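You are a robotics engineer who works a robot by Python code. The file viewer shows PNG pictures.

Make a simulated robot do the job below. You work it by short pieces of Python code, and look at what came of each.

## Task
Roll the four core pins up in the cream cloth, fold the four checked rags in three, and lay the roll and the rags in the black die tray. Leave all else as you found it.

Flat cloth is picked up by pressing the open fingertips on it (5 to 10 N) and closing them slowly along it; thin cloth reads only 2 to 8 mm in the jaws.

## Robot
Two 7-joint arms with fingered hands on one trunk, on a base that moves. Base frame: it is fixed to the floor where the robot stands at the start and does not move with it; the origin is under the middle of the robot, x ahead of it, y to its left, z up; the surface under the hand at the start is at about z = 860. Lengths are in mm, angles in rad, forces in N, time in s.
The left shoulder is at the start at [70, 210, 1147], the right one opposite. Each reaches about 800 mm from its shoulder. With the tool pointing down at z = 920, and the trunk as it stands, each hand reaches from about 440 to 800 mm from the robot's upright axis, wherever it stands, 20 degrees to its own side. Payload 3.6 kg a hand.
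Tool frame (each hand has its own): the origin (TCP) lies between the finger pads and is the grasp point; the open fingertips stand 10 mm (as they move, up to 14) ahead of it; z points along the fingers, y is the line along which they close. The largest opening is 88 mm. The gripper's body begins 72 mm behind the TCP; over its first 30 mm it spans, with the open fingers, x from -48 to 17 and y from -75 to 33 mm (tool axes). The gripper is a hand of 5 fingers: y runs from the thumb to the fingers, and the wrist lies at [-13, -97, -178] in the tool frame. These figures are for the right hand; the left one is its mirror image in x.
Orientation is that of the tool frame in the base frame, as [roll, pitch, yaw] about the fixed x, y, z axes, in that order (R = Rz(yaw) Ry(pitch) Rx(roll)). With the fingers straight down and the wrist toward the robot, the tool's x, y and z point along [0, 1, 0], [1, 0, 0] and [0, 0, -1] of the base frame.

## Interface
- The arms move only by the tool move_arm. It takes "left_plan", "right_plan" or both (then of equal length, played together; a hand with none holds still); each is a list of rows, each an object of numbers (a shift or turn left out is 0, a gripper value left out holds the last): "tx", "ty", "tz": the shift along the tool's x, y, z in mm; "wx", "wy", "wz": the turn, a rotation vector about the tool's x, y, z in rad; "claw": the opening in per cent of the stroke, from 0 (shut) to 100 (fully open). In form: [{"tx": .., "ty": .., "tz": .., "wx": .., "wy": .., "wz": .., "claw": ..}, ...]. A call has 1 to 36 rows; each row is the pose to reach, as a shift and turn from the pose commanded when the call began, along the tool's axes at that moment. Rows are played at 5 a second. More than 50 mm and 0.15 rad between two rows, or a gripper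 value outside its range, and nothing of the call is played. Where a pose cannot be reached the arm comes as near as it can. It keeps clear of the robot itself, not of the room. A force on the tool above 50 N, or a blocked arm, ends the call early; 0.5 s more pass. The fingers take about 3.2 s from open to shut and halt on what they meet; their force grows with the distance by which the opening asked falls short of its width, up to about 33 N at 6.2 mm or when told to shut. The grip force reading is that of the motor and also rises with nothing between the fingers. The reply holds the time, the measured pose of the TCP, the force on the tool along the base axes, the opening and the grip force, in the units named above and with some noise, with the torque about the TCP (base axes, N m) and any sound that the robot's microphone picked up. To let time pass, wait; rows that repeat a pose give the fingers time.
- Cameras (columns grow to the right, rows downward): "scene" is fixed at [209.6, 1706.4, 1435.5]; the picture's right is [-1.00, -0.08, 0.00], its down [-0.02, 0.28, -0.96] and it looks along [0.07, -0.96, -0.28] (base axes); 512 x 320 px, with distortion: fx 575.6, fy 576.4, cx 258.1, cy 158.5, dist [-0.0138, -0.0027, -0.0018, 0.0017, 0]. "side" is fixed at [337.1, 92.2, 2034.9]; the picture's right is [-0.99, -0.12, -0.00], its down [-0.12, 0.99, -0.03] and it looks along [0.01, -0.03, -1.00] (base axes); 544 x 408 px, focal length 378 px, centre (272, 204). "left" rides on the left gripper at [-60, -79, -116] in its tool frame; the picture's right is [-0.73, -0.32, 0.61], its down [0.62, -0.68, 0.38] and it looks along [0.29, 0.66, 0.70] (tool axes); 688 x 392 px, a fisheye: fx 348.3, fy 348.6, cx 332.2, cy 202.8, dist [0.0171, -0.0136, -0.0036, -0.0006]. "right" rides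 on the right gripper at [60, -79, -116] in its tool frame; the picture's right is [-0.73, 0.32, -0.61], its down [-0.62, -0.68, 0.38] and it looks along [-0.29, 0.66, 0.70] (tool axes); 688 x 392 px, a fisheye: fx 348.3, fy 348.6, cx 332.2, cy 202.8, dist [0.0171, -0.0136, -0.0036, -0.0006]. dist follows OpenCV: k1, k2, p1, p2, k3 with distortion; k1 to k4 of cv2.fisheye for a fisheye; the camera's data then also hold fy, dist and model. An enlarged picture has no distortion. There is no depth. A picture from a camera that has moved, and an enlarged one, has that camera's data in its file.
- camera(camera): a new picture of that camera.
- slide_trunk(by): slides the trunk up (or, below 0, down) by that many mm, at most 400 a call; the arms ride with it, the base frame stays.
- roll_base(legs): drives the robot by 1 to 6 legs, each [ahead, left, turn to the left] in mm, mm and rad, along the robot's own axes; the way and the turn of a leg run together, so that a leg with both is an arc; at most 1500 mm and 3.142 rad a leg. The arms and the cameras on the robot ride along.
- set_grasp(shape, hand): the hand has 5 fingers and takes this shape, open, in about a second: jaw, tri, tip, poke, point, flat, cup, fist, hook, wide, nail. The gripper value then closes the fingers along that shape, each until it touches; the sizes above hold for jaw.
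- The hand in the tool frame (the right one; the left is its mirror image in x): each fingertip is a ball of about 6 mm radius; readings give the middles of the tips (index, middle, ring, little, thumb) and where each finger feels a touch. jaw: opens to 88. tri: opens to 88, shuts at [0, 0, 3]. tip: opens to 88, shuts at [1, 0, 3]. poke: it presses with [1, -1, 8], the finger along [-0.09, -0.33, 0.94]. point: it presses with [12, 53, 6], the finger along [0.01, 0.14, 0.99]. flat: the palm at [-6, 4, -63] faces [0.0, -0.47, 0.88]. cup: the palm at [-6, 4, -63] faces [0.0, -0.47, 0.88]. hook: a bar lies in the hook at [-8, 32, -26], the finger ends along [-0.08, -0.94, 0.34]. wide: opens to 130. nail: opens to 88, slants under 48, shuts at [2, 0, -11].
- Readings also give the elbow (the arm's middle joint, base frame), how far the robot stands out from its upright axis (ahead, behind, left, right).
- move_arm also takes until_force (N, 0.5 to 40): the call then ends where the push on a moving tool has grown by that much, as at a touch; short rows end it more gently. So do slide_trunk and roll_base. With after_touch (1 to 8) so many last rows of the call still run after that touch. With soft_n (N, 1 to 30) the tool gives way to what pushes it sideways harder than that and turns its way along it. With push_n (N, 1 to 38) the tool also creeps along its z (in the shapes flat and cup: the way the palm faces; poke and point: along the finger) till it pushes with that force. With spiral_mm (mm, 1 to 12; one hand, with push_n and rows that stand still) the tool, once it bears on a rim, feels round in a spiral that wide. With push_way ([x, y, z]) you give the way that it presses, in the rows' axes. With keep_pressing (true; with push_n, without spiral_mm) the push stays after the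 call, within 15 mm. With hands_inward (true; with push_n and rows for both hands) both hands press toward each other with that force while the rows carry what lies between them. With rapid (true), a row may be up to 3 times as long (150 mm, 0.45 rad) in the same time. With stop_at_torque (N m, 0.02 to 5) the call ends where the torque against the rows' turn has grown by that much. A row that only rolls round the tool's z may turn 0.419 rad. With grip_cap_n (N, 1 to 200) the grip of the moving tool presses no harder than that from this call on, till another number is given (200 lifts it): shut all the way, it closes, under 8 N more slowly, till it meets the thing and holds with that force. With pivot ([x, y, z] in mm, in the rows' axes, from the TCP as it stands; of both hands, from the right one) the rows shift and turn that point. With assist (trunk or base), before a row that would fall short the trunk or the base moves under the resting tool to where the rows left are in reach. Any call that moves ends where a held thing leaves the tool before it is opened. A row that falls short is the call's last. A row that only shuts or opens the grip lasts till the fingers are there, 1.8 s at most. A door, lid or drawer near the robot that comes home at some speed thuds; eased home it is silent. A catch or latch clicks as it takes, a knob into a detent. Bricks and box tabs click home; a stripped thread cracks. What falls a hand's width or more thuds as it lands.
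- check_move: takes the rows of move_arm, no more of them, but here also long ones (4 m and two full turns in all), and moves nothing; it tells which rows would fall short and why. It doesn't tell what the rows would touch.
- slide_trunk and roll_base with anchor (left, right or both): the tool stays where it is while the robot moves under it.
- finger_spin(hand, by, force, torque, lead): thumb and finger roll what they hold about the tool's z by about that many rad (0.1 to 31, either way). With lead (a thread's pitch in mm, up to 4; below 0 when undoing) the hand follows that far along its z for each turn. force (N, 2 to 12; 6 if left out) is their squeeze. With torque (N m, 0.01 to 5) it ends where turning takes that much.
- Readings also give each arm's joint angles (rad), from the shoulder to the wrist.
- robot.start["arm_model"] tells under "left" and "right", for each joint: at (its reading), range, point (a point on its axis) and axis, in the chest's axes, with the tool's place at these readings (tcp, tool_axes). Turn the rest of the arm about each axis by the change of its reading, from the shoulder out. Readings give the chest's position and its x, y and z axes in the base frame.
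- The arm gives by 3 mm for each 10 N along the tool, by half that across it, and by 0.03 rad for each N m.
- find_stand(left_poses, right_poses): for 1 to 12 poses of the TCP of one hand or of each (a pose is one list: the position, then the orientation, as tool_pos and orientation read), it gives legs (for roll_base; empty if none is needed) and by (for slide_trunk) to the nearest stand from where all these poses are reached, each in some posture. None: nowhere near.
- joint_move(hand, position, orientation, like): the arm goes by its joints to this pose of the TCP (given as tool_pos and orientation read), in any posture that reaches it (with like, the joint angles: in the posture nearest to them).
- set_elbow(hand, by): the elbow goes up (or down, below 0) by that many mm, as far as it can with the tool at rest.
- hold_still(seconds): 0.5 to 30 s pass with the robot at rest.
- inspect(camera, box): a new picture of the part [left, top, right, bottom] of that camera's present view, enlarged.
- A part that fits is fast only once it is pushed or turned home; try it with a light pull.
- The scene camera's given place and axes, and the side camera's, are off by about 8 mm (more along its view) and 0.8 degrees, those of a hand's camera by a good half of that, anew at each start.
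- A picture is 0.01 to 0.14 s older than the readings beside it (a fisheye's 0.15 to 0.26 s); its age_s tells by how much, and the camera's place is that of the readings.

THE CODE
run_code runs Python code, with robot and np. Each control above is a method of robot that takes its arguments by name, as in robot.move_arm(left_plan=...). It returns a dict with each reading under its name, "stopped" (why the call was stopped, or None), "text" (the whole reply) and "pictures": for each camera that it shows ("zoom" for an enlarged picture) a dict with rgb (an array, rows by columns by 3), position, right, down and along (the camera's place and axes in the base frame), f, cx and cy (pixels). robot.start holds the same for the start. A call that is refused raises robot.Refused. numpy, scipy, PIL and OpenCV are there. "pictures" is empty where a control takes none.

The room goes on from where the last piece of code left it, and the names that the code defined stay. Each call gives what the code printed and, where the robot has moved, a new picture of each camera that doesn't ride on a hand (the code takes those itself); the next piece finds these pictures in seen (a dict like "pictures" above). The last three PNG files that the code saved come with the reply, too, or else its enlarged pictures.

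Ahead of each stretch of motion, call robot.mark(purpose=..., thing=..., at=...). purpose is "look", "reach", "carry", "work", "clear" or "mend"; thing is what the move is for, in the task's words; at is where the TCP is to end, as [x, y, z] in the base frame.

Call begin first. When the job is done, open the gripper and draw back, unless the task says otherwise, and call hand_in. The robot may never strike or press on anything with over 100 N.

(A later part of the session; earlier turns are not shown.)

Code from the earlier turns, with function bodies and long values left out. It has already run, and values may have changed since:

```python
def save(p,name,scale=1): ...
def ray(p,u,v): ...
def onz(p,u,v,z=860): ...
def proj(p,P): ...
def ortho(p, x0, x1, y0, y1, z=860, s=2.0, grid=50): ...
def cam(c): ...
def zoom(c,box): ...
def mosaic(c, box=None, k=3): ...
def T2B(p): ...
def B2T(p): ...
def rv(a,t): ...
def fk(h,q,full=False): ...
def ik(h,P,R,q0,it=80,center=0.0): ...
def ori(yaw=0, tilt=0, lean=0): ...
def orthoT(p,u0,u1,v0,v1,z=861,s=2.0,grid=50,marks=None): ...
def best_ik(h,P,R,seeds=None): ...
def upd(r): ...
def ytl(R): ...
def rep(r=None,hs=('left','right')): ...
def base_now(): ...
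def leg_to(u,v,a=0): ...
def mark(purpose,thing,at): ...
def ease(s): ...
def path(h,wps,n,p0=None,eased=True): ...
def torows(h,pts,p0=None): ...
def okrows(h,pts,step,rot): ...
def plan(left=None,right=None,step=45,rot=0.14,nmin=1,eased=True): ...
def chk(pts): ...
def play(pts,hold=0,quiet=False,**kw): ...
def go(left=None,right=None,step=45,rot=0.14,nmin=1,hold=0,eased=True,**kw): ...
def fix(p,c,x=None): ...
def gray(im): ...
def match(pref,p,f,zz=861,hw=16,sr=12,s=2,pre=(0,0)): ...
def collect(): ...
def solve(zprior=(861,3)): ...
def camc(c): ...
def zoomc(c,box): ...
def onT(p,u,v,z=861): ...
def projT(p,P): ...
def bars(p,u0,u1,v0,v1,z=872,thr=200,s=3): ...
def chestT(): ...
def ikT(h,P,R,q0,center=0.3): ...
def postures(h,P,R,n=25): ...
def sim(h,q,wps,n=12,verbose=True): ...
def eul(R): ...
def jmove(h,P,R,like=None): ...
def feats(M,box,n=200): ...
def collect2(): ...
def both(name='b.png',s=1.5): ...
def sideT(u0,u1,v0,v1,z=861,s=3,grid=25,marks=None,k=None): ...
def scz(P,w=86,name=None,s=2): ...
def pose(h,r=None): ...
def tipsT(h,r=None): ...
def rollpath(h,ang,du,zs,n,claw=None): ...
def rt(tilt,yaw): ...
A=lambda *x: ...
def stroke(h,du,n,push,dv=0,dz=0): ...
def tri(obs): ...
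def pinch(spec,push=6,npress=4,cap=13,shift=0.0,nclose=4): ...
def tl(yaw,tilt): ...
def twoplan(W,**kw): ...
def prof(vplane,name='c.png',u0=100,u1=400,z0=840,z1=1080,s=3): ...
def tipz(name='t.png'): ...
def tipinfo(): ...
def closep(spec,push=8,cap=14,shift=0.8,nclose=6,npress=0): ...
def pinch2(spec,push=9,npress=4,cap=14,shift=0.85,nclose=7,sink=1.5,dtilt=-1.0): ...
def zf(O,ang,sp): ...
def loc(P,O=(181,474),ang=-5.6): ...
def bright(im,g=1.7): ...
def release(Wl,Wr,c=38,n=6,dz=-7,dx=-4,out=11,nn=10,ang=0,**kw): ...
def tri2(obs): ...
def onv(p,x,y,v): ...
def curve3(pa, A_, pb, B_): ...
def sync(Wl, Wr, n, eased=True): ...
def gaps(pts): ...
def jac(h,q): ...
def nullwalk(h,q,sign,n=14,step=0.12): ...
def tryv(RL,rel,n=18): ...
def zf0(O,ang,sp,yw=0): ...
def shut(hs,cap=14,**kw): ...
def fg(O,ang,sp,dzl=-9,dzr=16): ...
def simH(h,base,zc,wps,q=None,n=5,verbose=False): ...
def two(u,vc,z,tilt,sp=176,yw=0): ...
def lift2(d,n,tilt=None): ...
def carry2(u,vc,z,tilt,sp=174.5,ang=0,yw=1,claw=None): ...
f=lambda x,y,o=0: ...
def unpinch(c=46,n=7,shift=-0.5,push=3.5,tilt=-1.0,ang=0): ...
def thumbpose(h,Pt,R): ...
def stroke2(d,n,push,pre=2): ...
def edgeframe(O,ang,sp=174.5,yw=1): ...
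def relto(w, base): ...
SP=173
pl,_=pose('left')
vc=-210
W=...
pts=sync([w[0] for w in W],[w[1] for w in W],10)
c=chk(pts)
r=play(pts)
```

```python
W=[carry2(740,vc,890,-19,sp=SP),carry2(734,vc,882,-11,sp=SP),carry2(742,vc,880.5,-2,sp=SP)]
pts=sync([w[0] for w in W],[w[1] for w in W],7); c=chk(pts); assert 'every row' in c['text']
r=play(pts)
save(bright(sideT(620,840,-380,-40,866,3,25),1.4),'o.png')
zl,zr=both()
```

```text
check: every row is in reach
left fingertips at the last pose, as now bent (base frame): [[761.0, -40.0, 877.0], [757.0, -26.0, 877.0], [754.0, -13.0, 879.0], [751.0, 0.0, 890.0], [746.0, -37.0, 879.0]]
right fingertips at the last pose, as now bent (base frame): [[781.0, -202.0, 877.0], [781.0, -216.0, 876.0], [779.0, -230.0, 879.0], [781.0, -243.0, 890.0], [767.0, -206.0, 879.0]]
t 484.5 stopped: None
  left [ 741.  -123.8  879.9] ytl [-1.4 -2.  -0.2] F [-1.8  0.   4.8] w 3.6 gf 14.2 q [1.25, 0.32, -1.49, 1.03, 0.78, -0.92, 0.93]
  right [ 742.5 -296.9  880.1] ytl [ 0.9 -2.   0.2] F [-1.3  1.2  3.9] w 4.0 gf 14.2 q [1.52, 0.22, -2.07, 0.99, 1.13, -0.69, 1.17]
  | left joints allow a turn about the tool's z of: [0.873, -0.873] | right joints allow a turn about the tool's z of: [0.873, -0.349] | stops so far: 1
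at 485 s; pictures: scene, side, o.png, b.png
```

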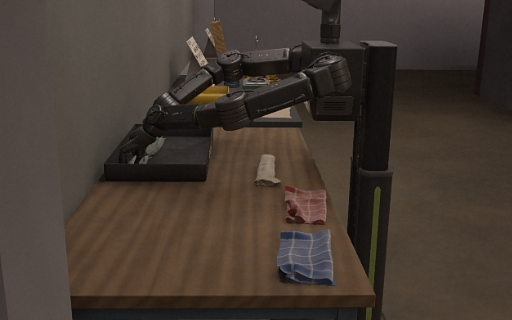

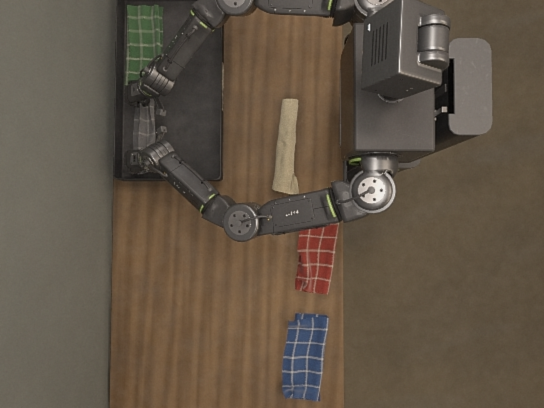

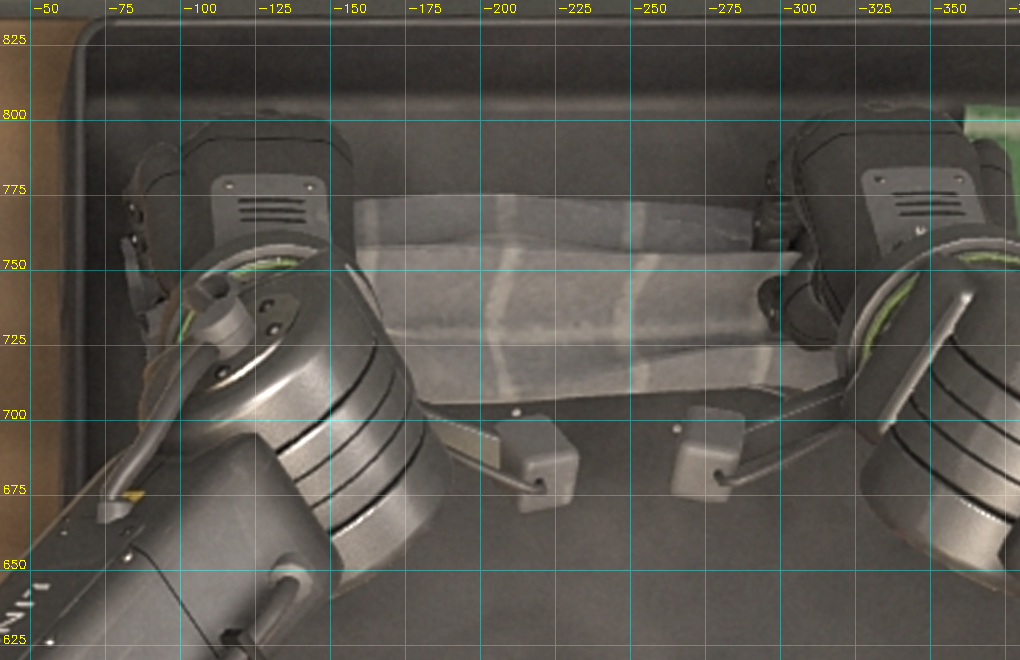

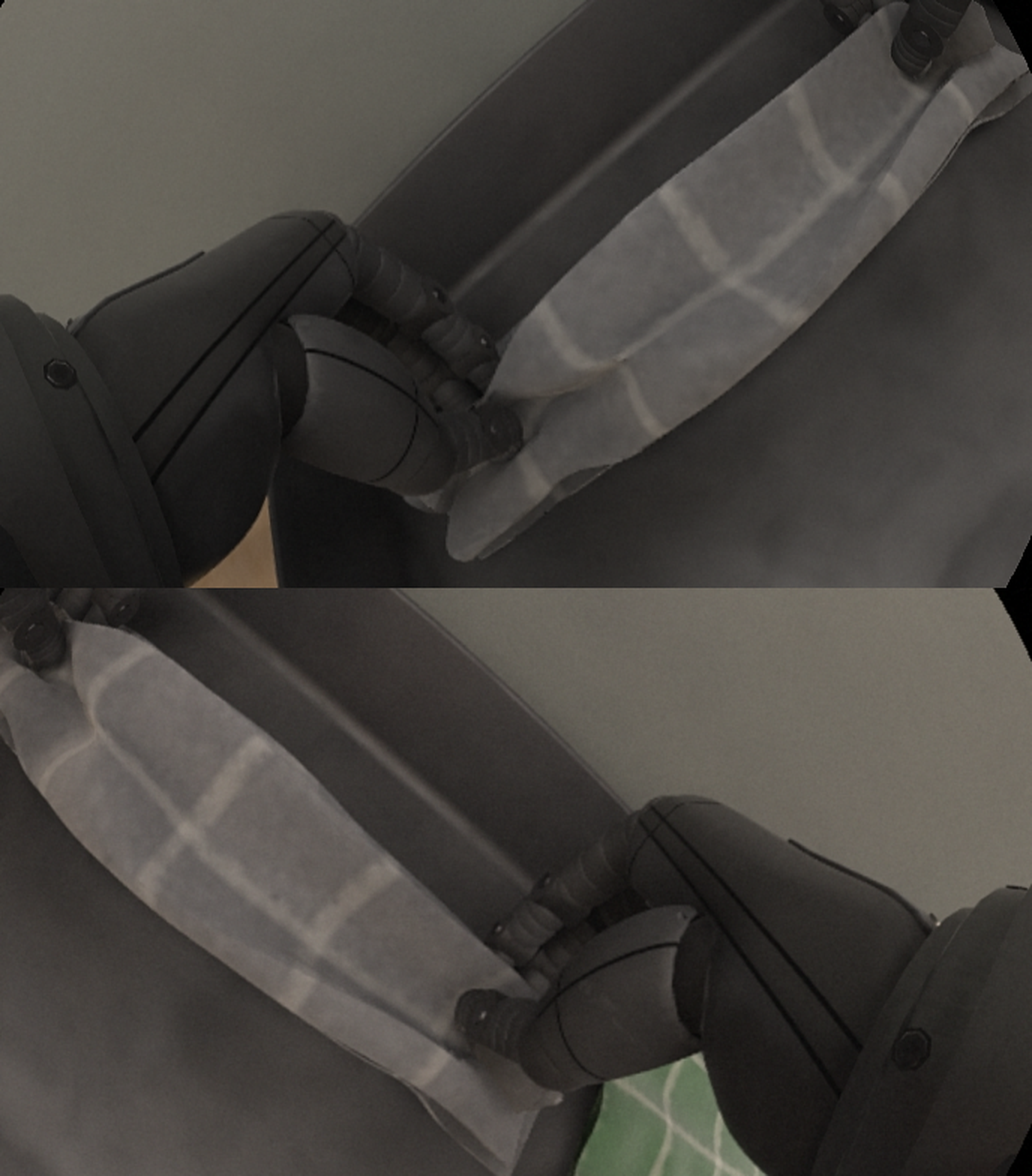

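```python
def sweep(du,c=85,n=13,tilt=8,zf=874.5,dv=0):
    pts={}
    for h,yw in (('left',-1),('right',1)):
        p,R=pose(h); t0=ytl(R)[1]; P0=p+R@A(0,6,3); rows=[]
        for k in range(1,n+1):
            s=k/n; Rk=rt(t0+(tilt-t0)*min(1,k/4),yw); ck=c*s
            Pf=P0+A(du*s,dv*s,(zf-P0[2])*min(1,k/5))
            rows.append((Pf-Rk@A(0,6+0.43*ck,3),Rk,ck))
        pts[h]=rows
    return pts
pts=sweep(27); print(np.round([x[0] for x in pts['left']])); c=chk(pts); assert 'every row' in c['text']
mark('clear','grey checked rag',pts['right'][-1][0])
r=play(pts)
print(np.round(tipsT('left'),1),np.round(tipsT('right'),1))
save(bright(sideT(620,840,-380,-40,866,3,25),1.4),'o.png')
zl,zr=both()
```

```text
[[ 740. -124.  880.]
 [ 740. -124.  880.]
 [ 739. -124.  880.]
 [ 739. -124.  880.]
 [ 738. -124.  880.]
 [ 737. -124.  881.]
 [ 737. -124.  881.]
 [ 736. -123.  881.]
 [ 735. -123.  882.]
 [ 735. -123.  882.]
 [ 734. -123.  883.]
 [ 733. -123.  883.]
 [ 732. -123.  883.]]
check: every row is in reach
left fingertips at the last pose, as now bent (base frame): [[751.0, -41.0, 879.0], [748.0, -27.0, 881.0], [743.0, -12.0, 882.0], [744.0, 0.0, 893.0], [736.0, -37.0, 883.0]]
right fingertips at the last pose, as now bent (base frame): [[772.0, -204.0, 878.0], [772.0, -218.0, 879.0], [770.0, -231.0, 882.0], [773.0, -244.0, 893.0], [759.0, -208.0, 883.0]]
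t 490.7 stopped: None
  left [ 733.8 -123.1  883.5] ytl [-0.9  7.9  0.2] F [-0.7  0.8  0.6] w 74.0 gf 0.0 q [1.28, 0.24, -1.44, 0.88, 0.97, -1.03, 0.74]
  right [ 733.8 -296.4  883.4] ytl [0.9 7.6 0.3] F [0.6 0.8 0.8] w 74.0 gf 0.1 q [1.5, 0.18, -1.97, 0.85, 1.39, -0.82, 0.85]
  | left joints allow a turn about the tool's z of: [0.698, -0.698] | right joints allow a turn about the tool's z of: [0.698, -0.698] | stops so far: 1
[[ 776.1 -129.3  874.5]
 [ 776.1 -115.5  874.6]
 [ 777.2 -101.   878. ]
 [ 776.8  -88.   890. ]
 [ 690.  -122.   887. ]] [[ 775.8 -290.1  875.2]
 [ 775.7 -305.2  875. ]
 [ 777.2 -318.7  877.9]
 [ 780.3 -331.3  891.2]
 [ 689.9 -297.6  887.2]]
at 491 s; pictures: scene, side, o.png, b.png
```

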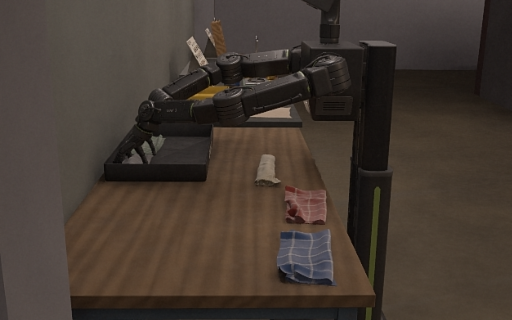

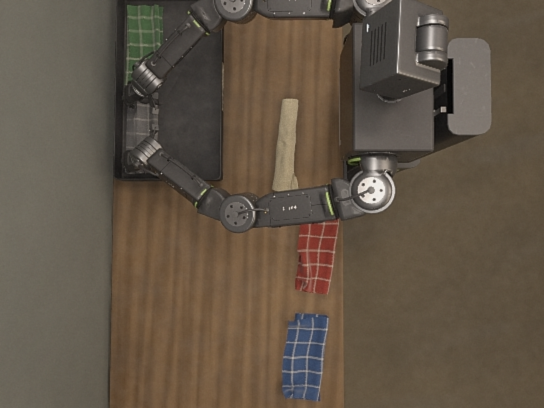

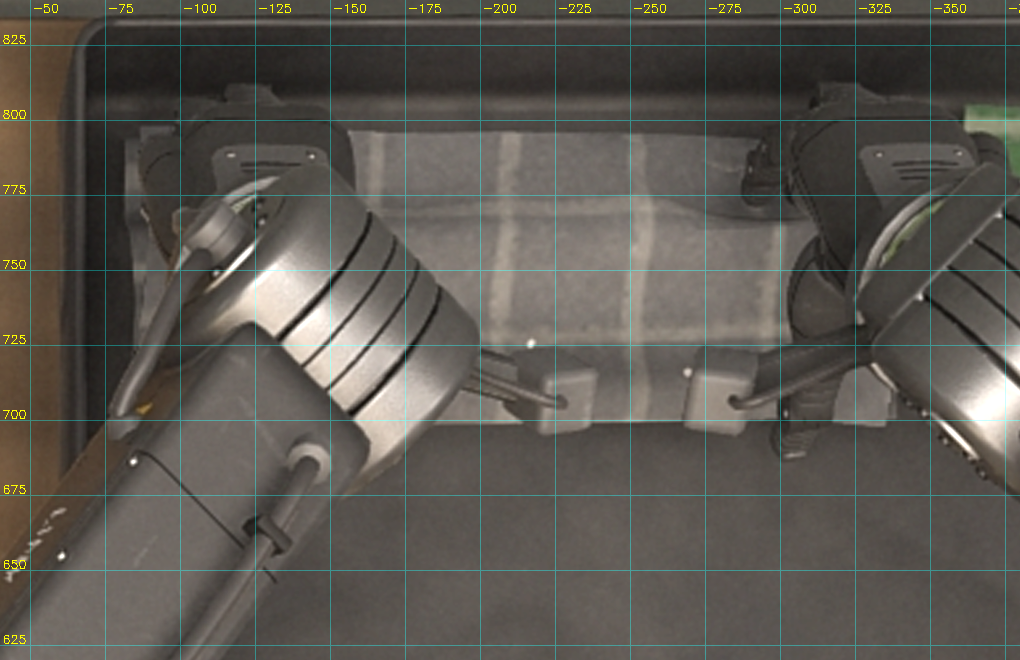

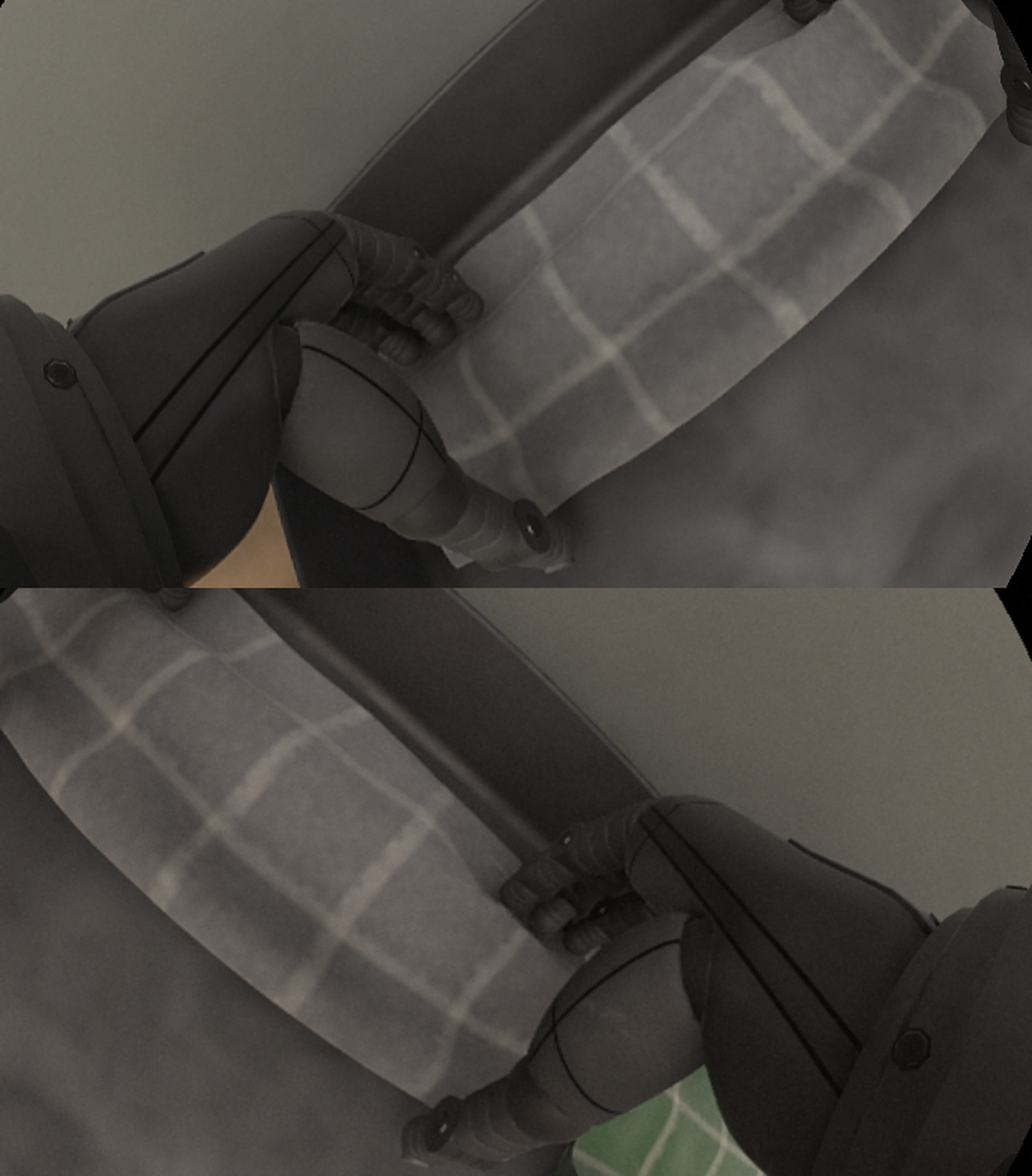

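```python
pts={}
for h,yw in (('left',-1),('right',1)):
    p,R=pose(h)
    pts[h]=path(h,[(p+A(0,0,16),R,85),(p+A(-14,0,48),rt(0,yw),75)],5)
mark('clear','grey checked rag',pts['right'][-1][0])
r=play(pts)
save(bright(sideT(620,840,-380,-40,866,3,25),1.4),'o.png')
p=prof(-335,u0=640,u1=830,z0=850,z1=960,s=5)
zl,zr=both()
```

```text
t 493.1 stopped: None
  left [ 719.6 -123.   931.3] ytl [-0.9 -0.  -0.4] F [-0.3 -0.3  0.1] w 67.6 gf 0.0 q [1.33, 0.41, -1.48, 1.24, 0.84, -1.08, 0.98]
  right [ 720.  -296.2  930.8] ytl [ 1.4  0.6 -0.2] F [-0.6  0.2  0.2] w 64.3 gf 0.0 q [1.66, 0.3, -2.07, 1.2, 1.19, -0.81, 1.18]
  | left joints allow a turn about the tool's z of: [1.222, -1.222] | right joints allow a turn about the tool's z of: [1.047, -1.222] | stops so far: 1
at 493 s; pictures: scene, side, o.png, c.png, b.png
```

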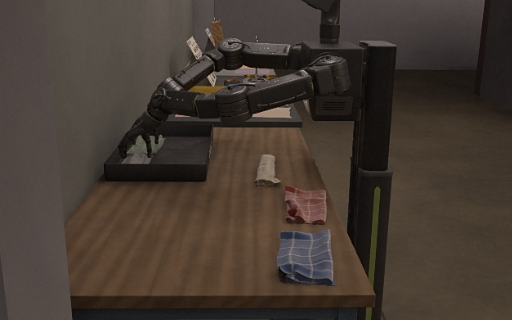

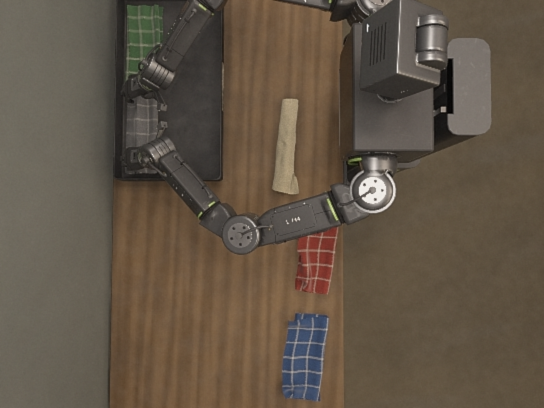

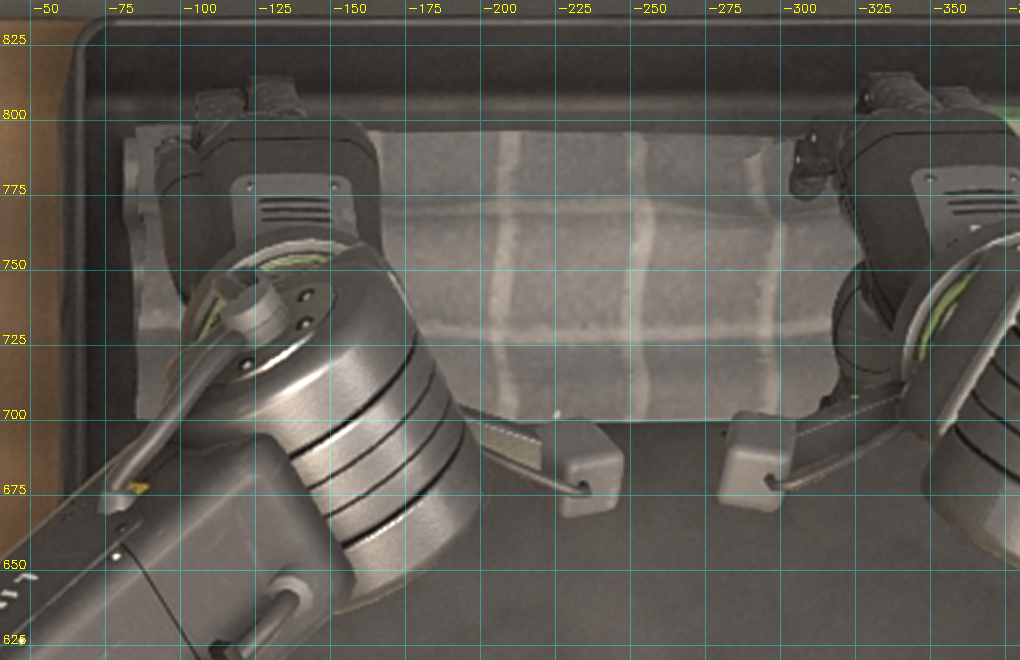

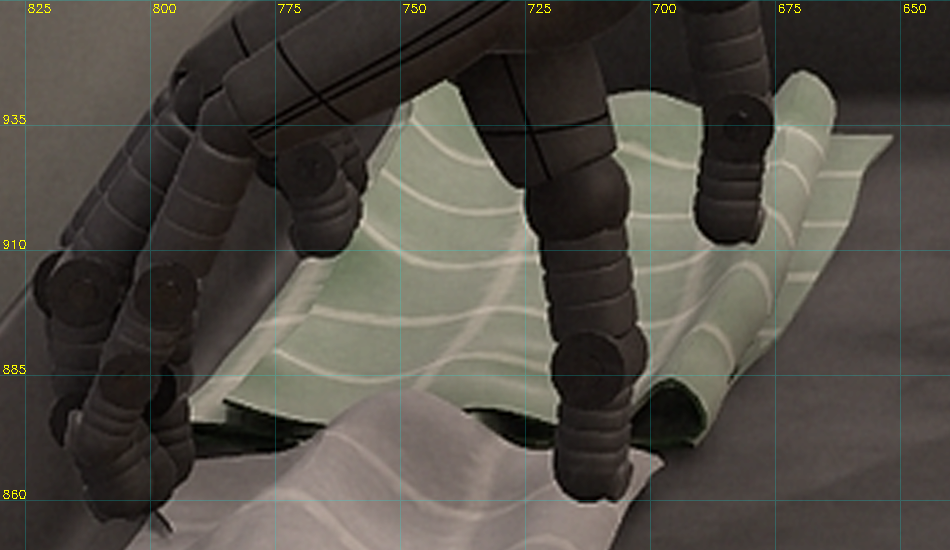

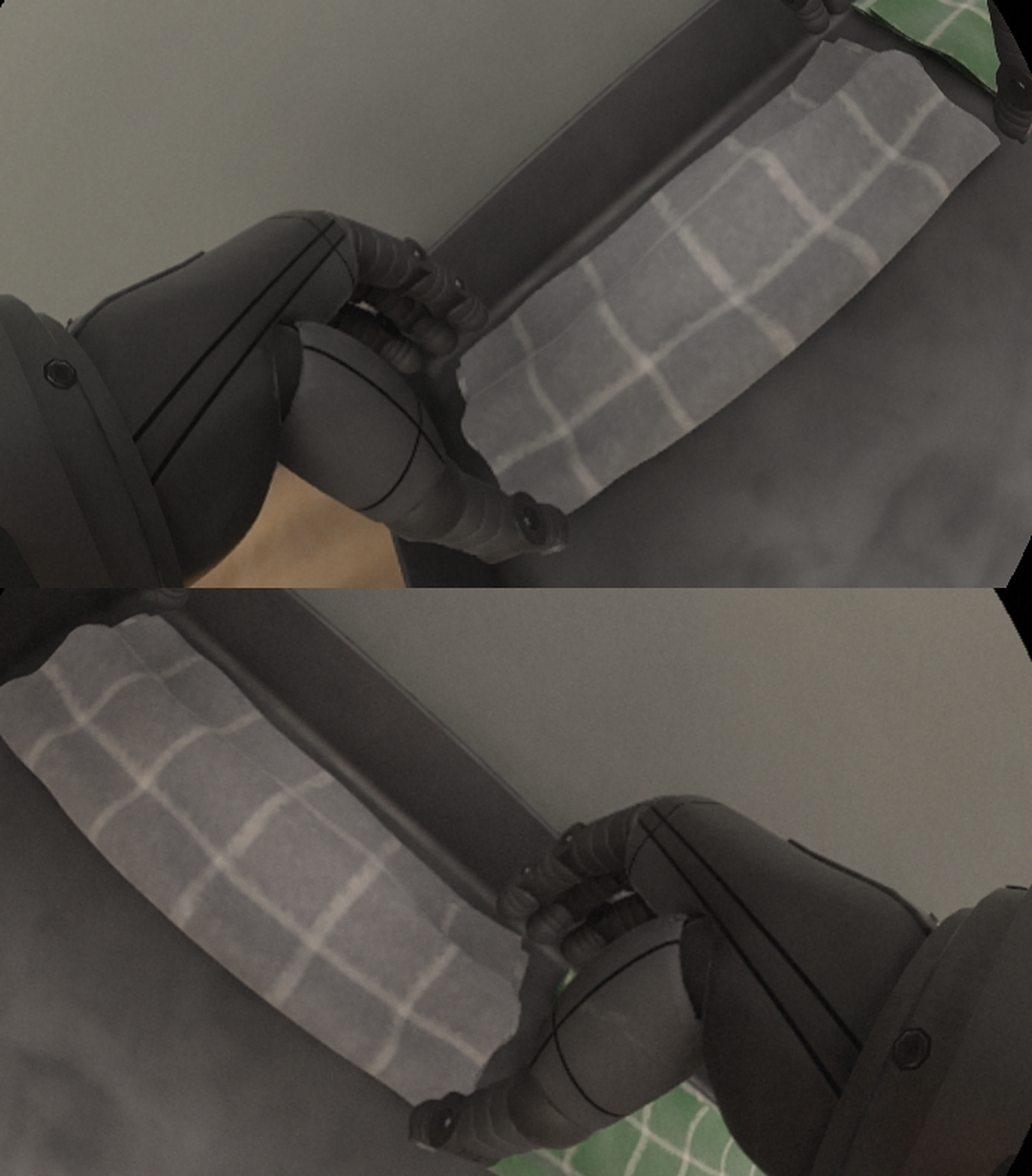

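```python
RLs,RRs=rt(-18,-1),rt(-18,1)
t60=A(0,-(7+0.43*60),2.5)
pl=A(722,-122,877)-RLs@t60; pr=A(722,-294,877)-RRs@t60
pts=plan(left=[(pl+A(-2,0,14),rt(-15,-1),60),(pl,RLs,60)],right=[(pr+A(-2,0,14),rt(-15,1),60),(pr,RRs,60)],nmin=6); c=chk(pts); assert 'every row' in c['text']
mark('work','grey checked rag',pr+A(-16,0,0))
r=play(pts,quiet=True); print(r['stopped'])
r=stroke2({'left':(-16,0,0),'right':(-16,0,0)},4,5,pre=3)
pts={}
for h,yw in (('left',-1),('right',1)):
    p,R=pose(h); pts[h]=path(h,[(p+A(0,0,18),R,60),(p+A(-22,0,62),rt(-12,yw),56)],5)
mark('clear','grey checked rag',pts['right'][-1][0])
r=play(pts)
save(bright(sideT(620,840,-380,-40,866,3,25),1.4),'o.png')
p=prof(-335,u0=640,u1=830,z0=830,z1=940,s=5)
zl,zr=both()
```

```text
check: every row is in reach
left fingertips at the last pose, as now bent (base frame): [[800.0, -35.0, 898.0], [798.0, -21.0, 899.0], [797.0, -7.0, 902.0], [793.0, 5.0, 914.0], [725.0, -37.0, 875.0]]
right fingertips at the last pose, as now bent (base frame): [[819.0, -194.0, 900.0], [820.0, -208.0, 900.0], [822.0, -222.0, 903.0], [820.0, -234.0, 914.0], [745.0, -209.0, 876.0]]
None
t 497.0 stopped: None
  left [ 736.2 -122.6  884.1] ytl [ -1.  -17.9   0.5] F [2.2 0.1 7.2] w 55.8 gf 0.2 q [1.16, 0.42, -1.5, 1.29, 0.3, -0.9, 1.3]
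  right [ 735.9 -294.5  884.7] ytl [  0.7 -18.1  -0.1] F [1.6 0.5 3.5] w 51.1 gf 0.2 q [1.51, 0.31, -2.1, 1.27, 0.46, -0.78, 1.75]
  | left joints allow a turn about the tool's z of: [0.698, -1.396] | right joints allow a turn about the tool's z of: [1.222, -1.571] | stops so far: 1
t 498.5 stopped: None
  left [ 713.7 -122.3  945.4] ytl [ -1.3 -12.    0.6] F [ 0.3  0.2 -0.8] w 48.9 gf 0.0 q [1.28, 0.5, -1.47, 1.46, 0.54, -1.07, 1.18]
  right [ 714.  -293.9  946.4] ytl [  1.2 -12.4  -0.3] F [ 0.2 -0.2  0.4] w 48.6 gf 0.0 q [1.69, 0.37, -2.09, 1.44, 0.74, -0.84, 1.58]
  | left joints allow a turn about the tool's z of: [1.745, -1.571] | right joints allow a turn about the tool's z of: [1.396, -0.524] | stops so far: 1
at 499 s; pictures: scene, side, o.png, c.png, b.png
```

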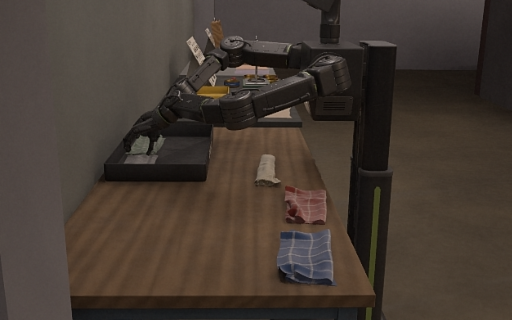

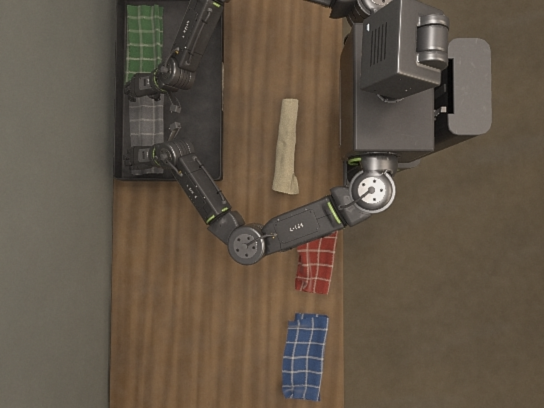

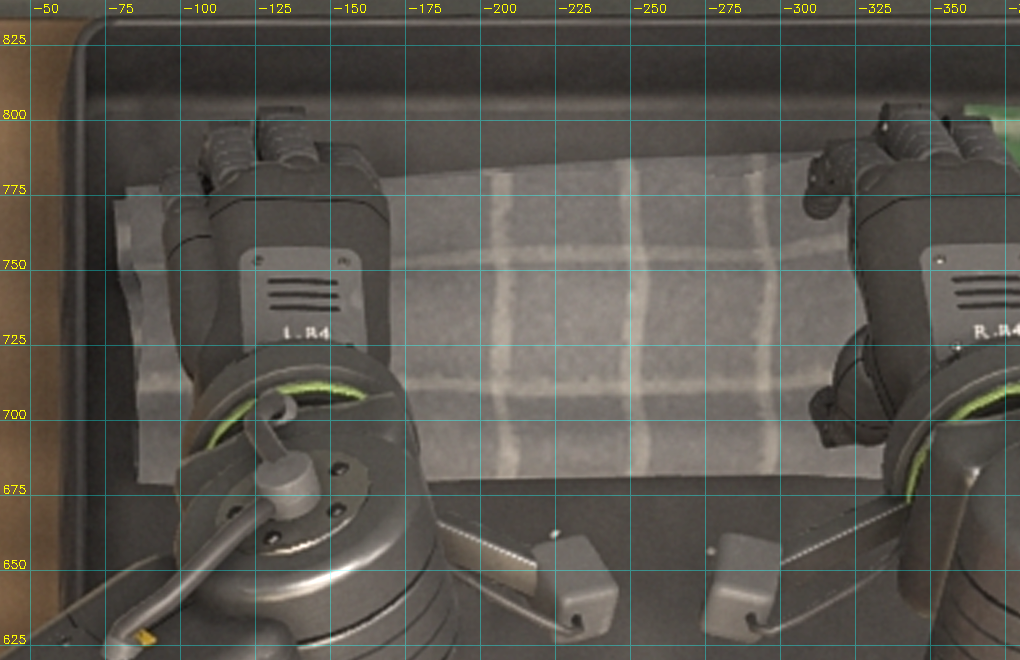

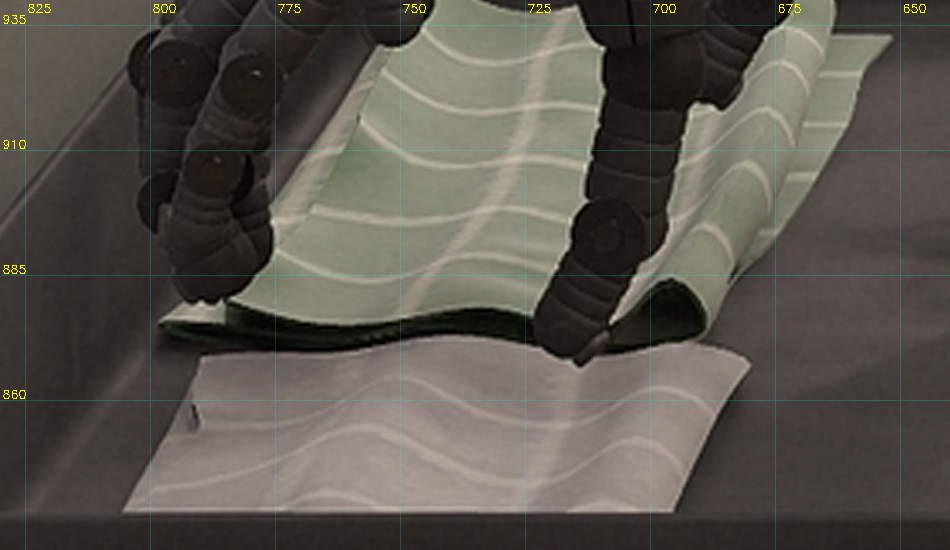

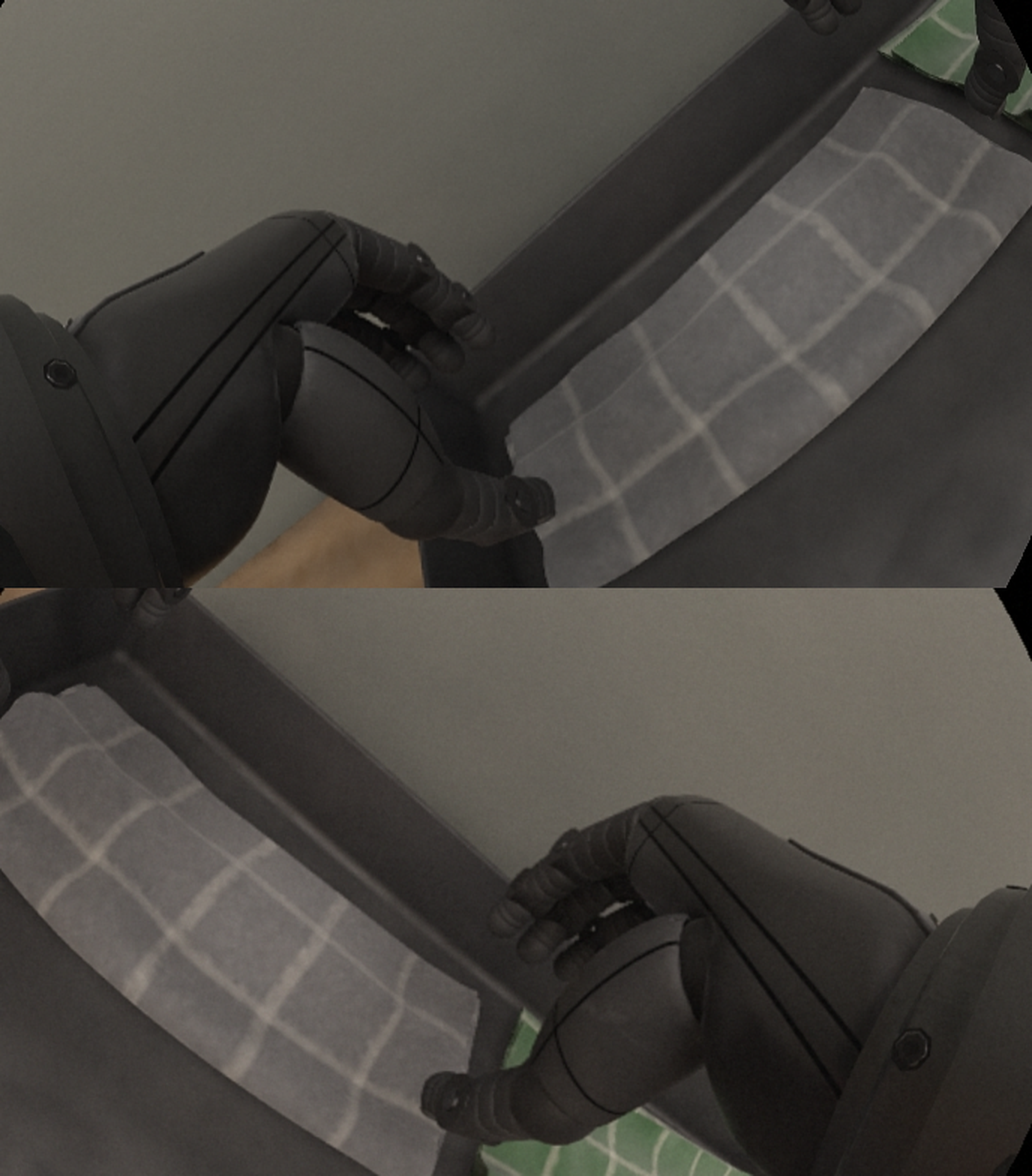

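```python
def fingerpose(P,R,c=100): return A(*P)-R@A(0,6+0.43*c,2.7)
RLs,RRs=rt(6,-1),rt(6,1)
pl=fingerpose((760,-120,877),RLs); pr=fingerpose((770,-292,877),RRs)
pts=plan(left=[(pl+A(0,0,22),rt(3,-1),92),(pl,RLs,100)],right=[(pr+A(0,0,22),rt(3,1),92),(pr,RRs,100)],nmin=8); c=chk(pts); assert 'every row' in c['text']
mark('work','grey checked rag',pl+A(22,0,0))
r=play(pts,quiet=True); print(r['stopped'])
r=stroke2({'left':(22,0,0),'right':(11,0,0)},5,4.5,pre=3)
print(np.round(tipsT('left')[0]),np.round(tipsT('right')[0]))
pts={}
for h,yw in (('left',-1),('right',1)):
    p,R=pose(h); pts[h]=path(h,[(p+A(0,0,18),R,100),(A(680,p[1],950),rt(-6,yw),85)],5)
mark('clear','grey checked rag',pts['right'][-1][0])
r=play(pts)
save(bright(sideT(620,840,-380,-40,866,3,25),1.4),'o.png')
p=prof(-335,u0=640,u1=830,z0=830,z1=940,s=5)
zl,zr=both()
```

```text
check: every row is in reach
left fingertips at the last pose, as now bent (base frame): [[751.0, -37.0, 879.0], [749.0, -24.0, 879.0], [749.0, -9.0, 882.0], [751.0, 4.0, 891.0], [690.0, -39.0, 885.0]]
right fingertips at the last pose, as now bent (base frame): [[779.0, -198.0, 878.0], [782.0, -212.0, 879.0], [784.0, -225.0, 882.0], [789.0, -238.0, 892.0], [720.0, -211.0, 886.0]]
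None
t 502.8 stopped: None
  left [ 733.4 -119.6  880.2] ytl [-1.1  5.8 -0.2] F [-1.6 -0.1  4. ] w 87.0 gf 0.0 q [1.26, 0.27, -1.43, 0.92, 0.93, -1.01, 0.76]
  right [ 732.4 -293.   879.4] ytl [1.1 5.6 0.1] F [-1.   0.2  4.8] w 87.8 gf 0.1 q [1.51, 0.17, -2.03, 0.89, 1.36, -0.77, 0.93]
  | left joints allow a turn about the tool's z of: [0.698, -0.698] | right joints allow a turn about the tool's z of: [0.698, -0.698] | stops so far: 1
[ 781. -125.  873.] [ 781. -287.  875.]
t 504.4 stopped: None
  left [ 680.6 -119.2  950.2] ytl [-0.9 -5.8 -0.2] F [ 0.8  0.2 -0.2] w 75.5 gf 0.1 q [1.29, 0.55, -1.45, 1.57, 0.66, -1.17, 1.15]
  right [ 680.8 -292.4  950.4] ytl [ 0.8 -5.5 -0.2] F [0.1 0.2 0.4] w 76.0 gf 0.0 q [1.75, 0.39, -2.11, 1.54, 0.92, -0.89, 1.52]
  | left joints allow a turn about the tool's z of: [1.92, -1.396] | right joints allow a turn about the tool's z of: [1.396, -0.524] | stops so far: 1
at 504 s; pictures: scene, side, o.png, c.png, b.png
```

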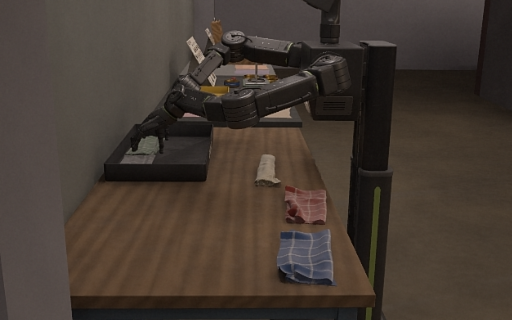

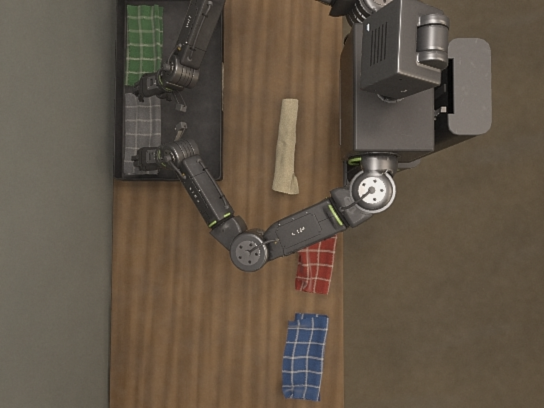

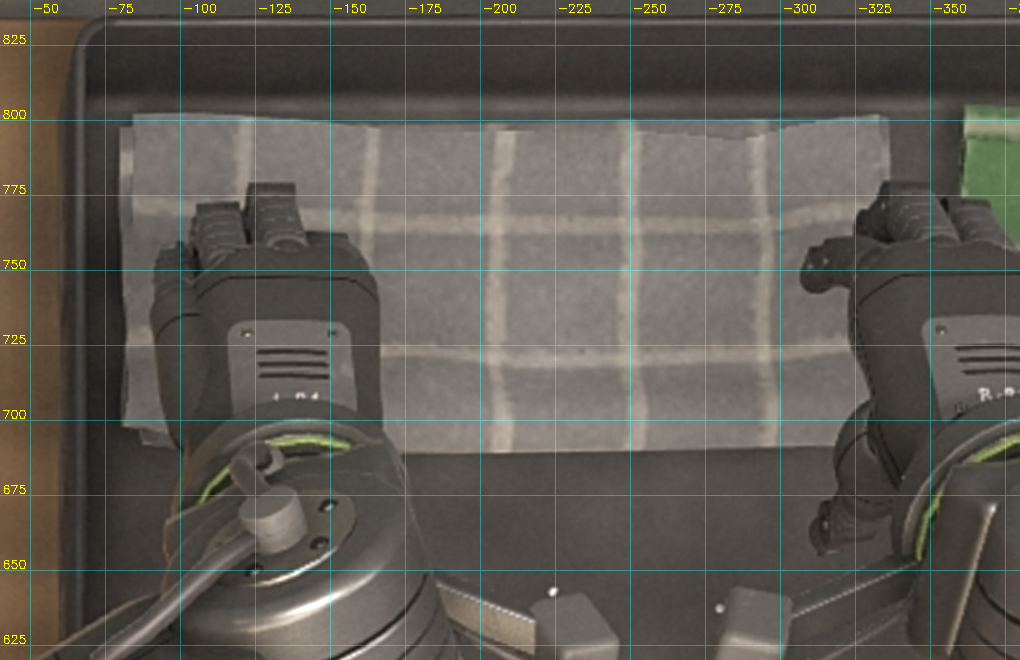

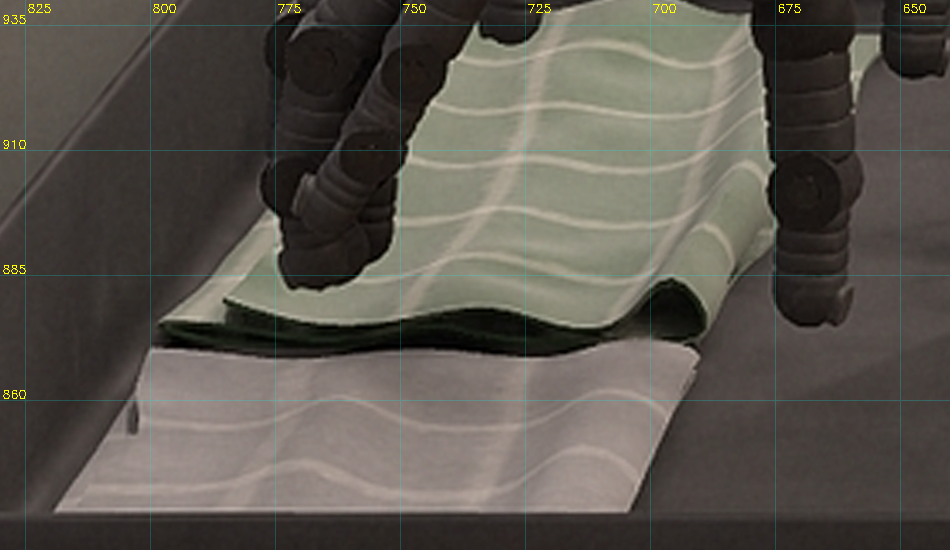

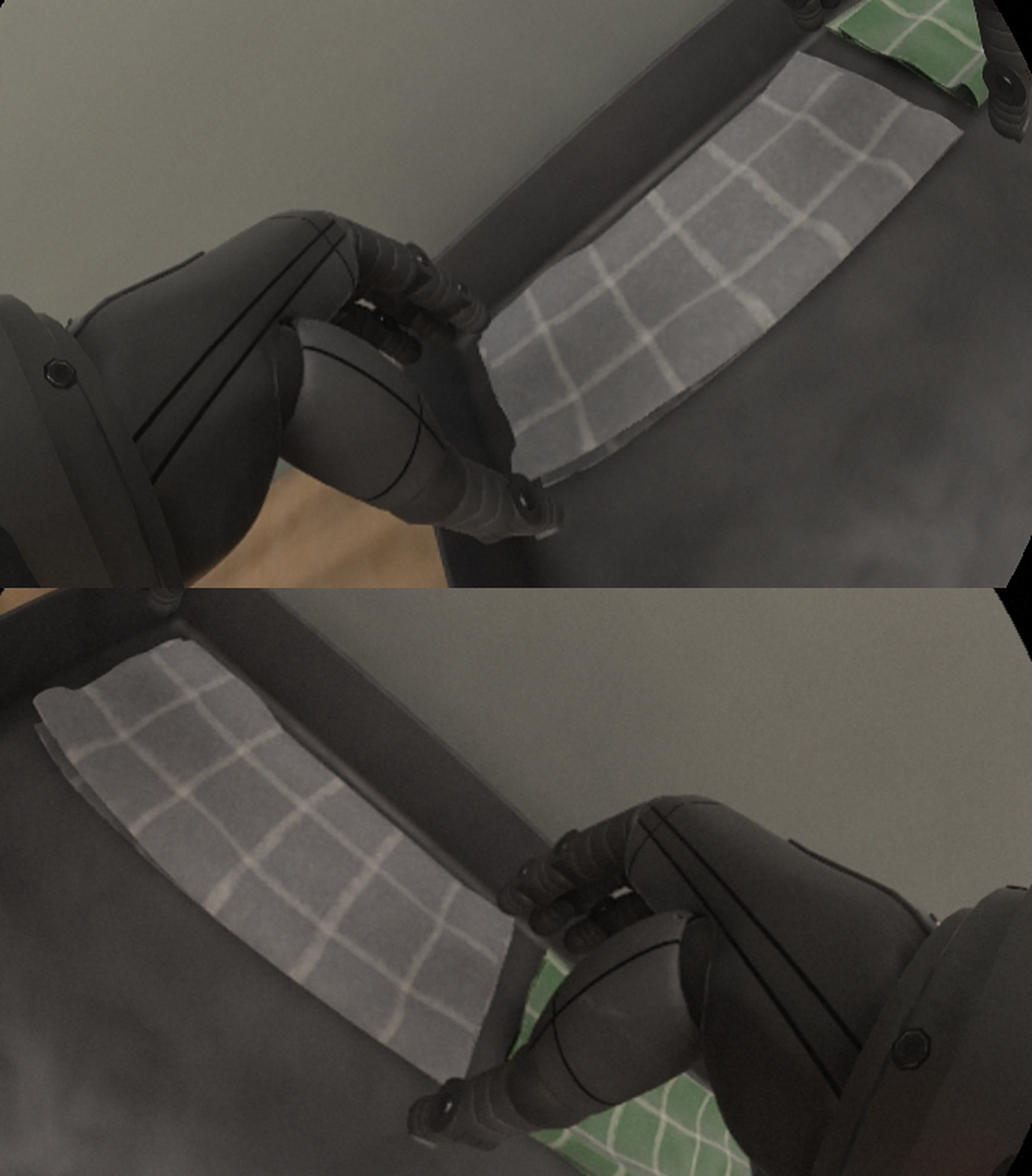

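```python
p=prof(280,u0=110,u1=300,z0=845,z1=975,s=6,name='a.png')
p=prof(605,u0=150,u1=330,z0=845,z1=1000,s=6,name='b.png')
```

```text
at 504 s; pictures: a.png, b.png
```

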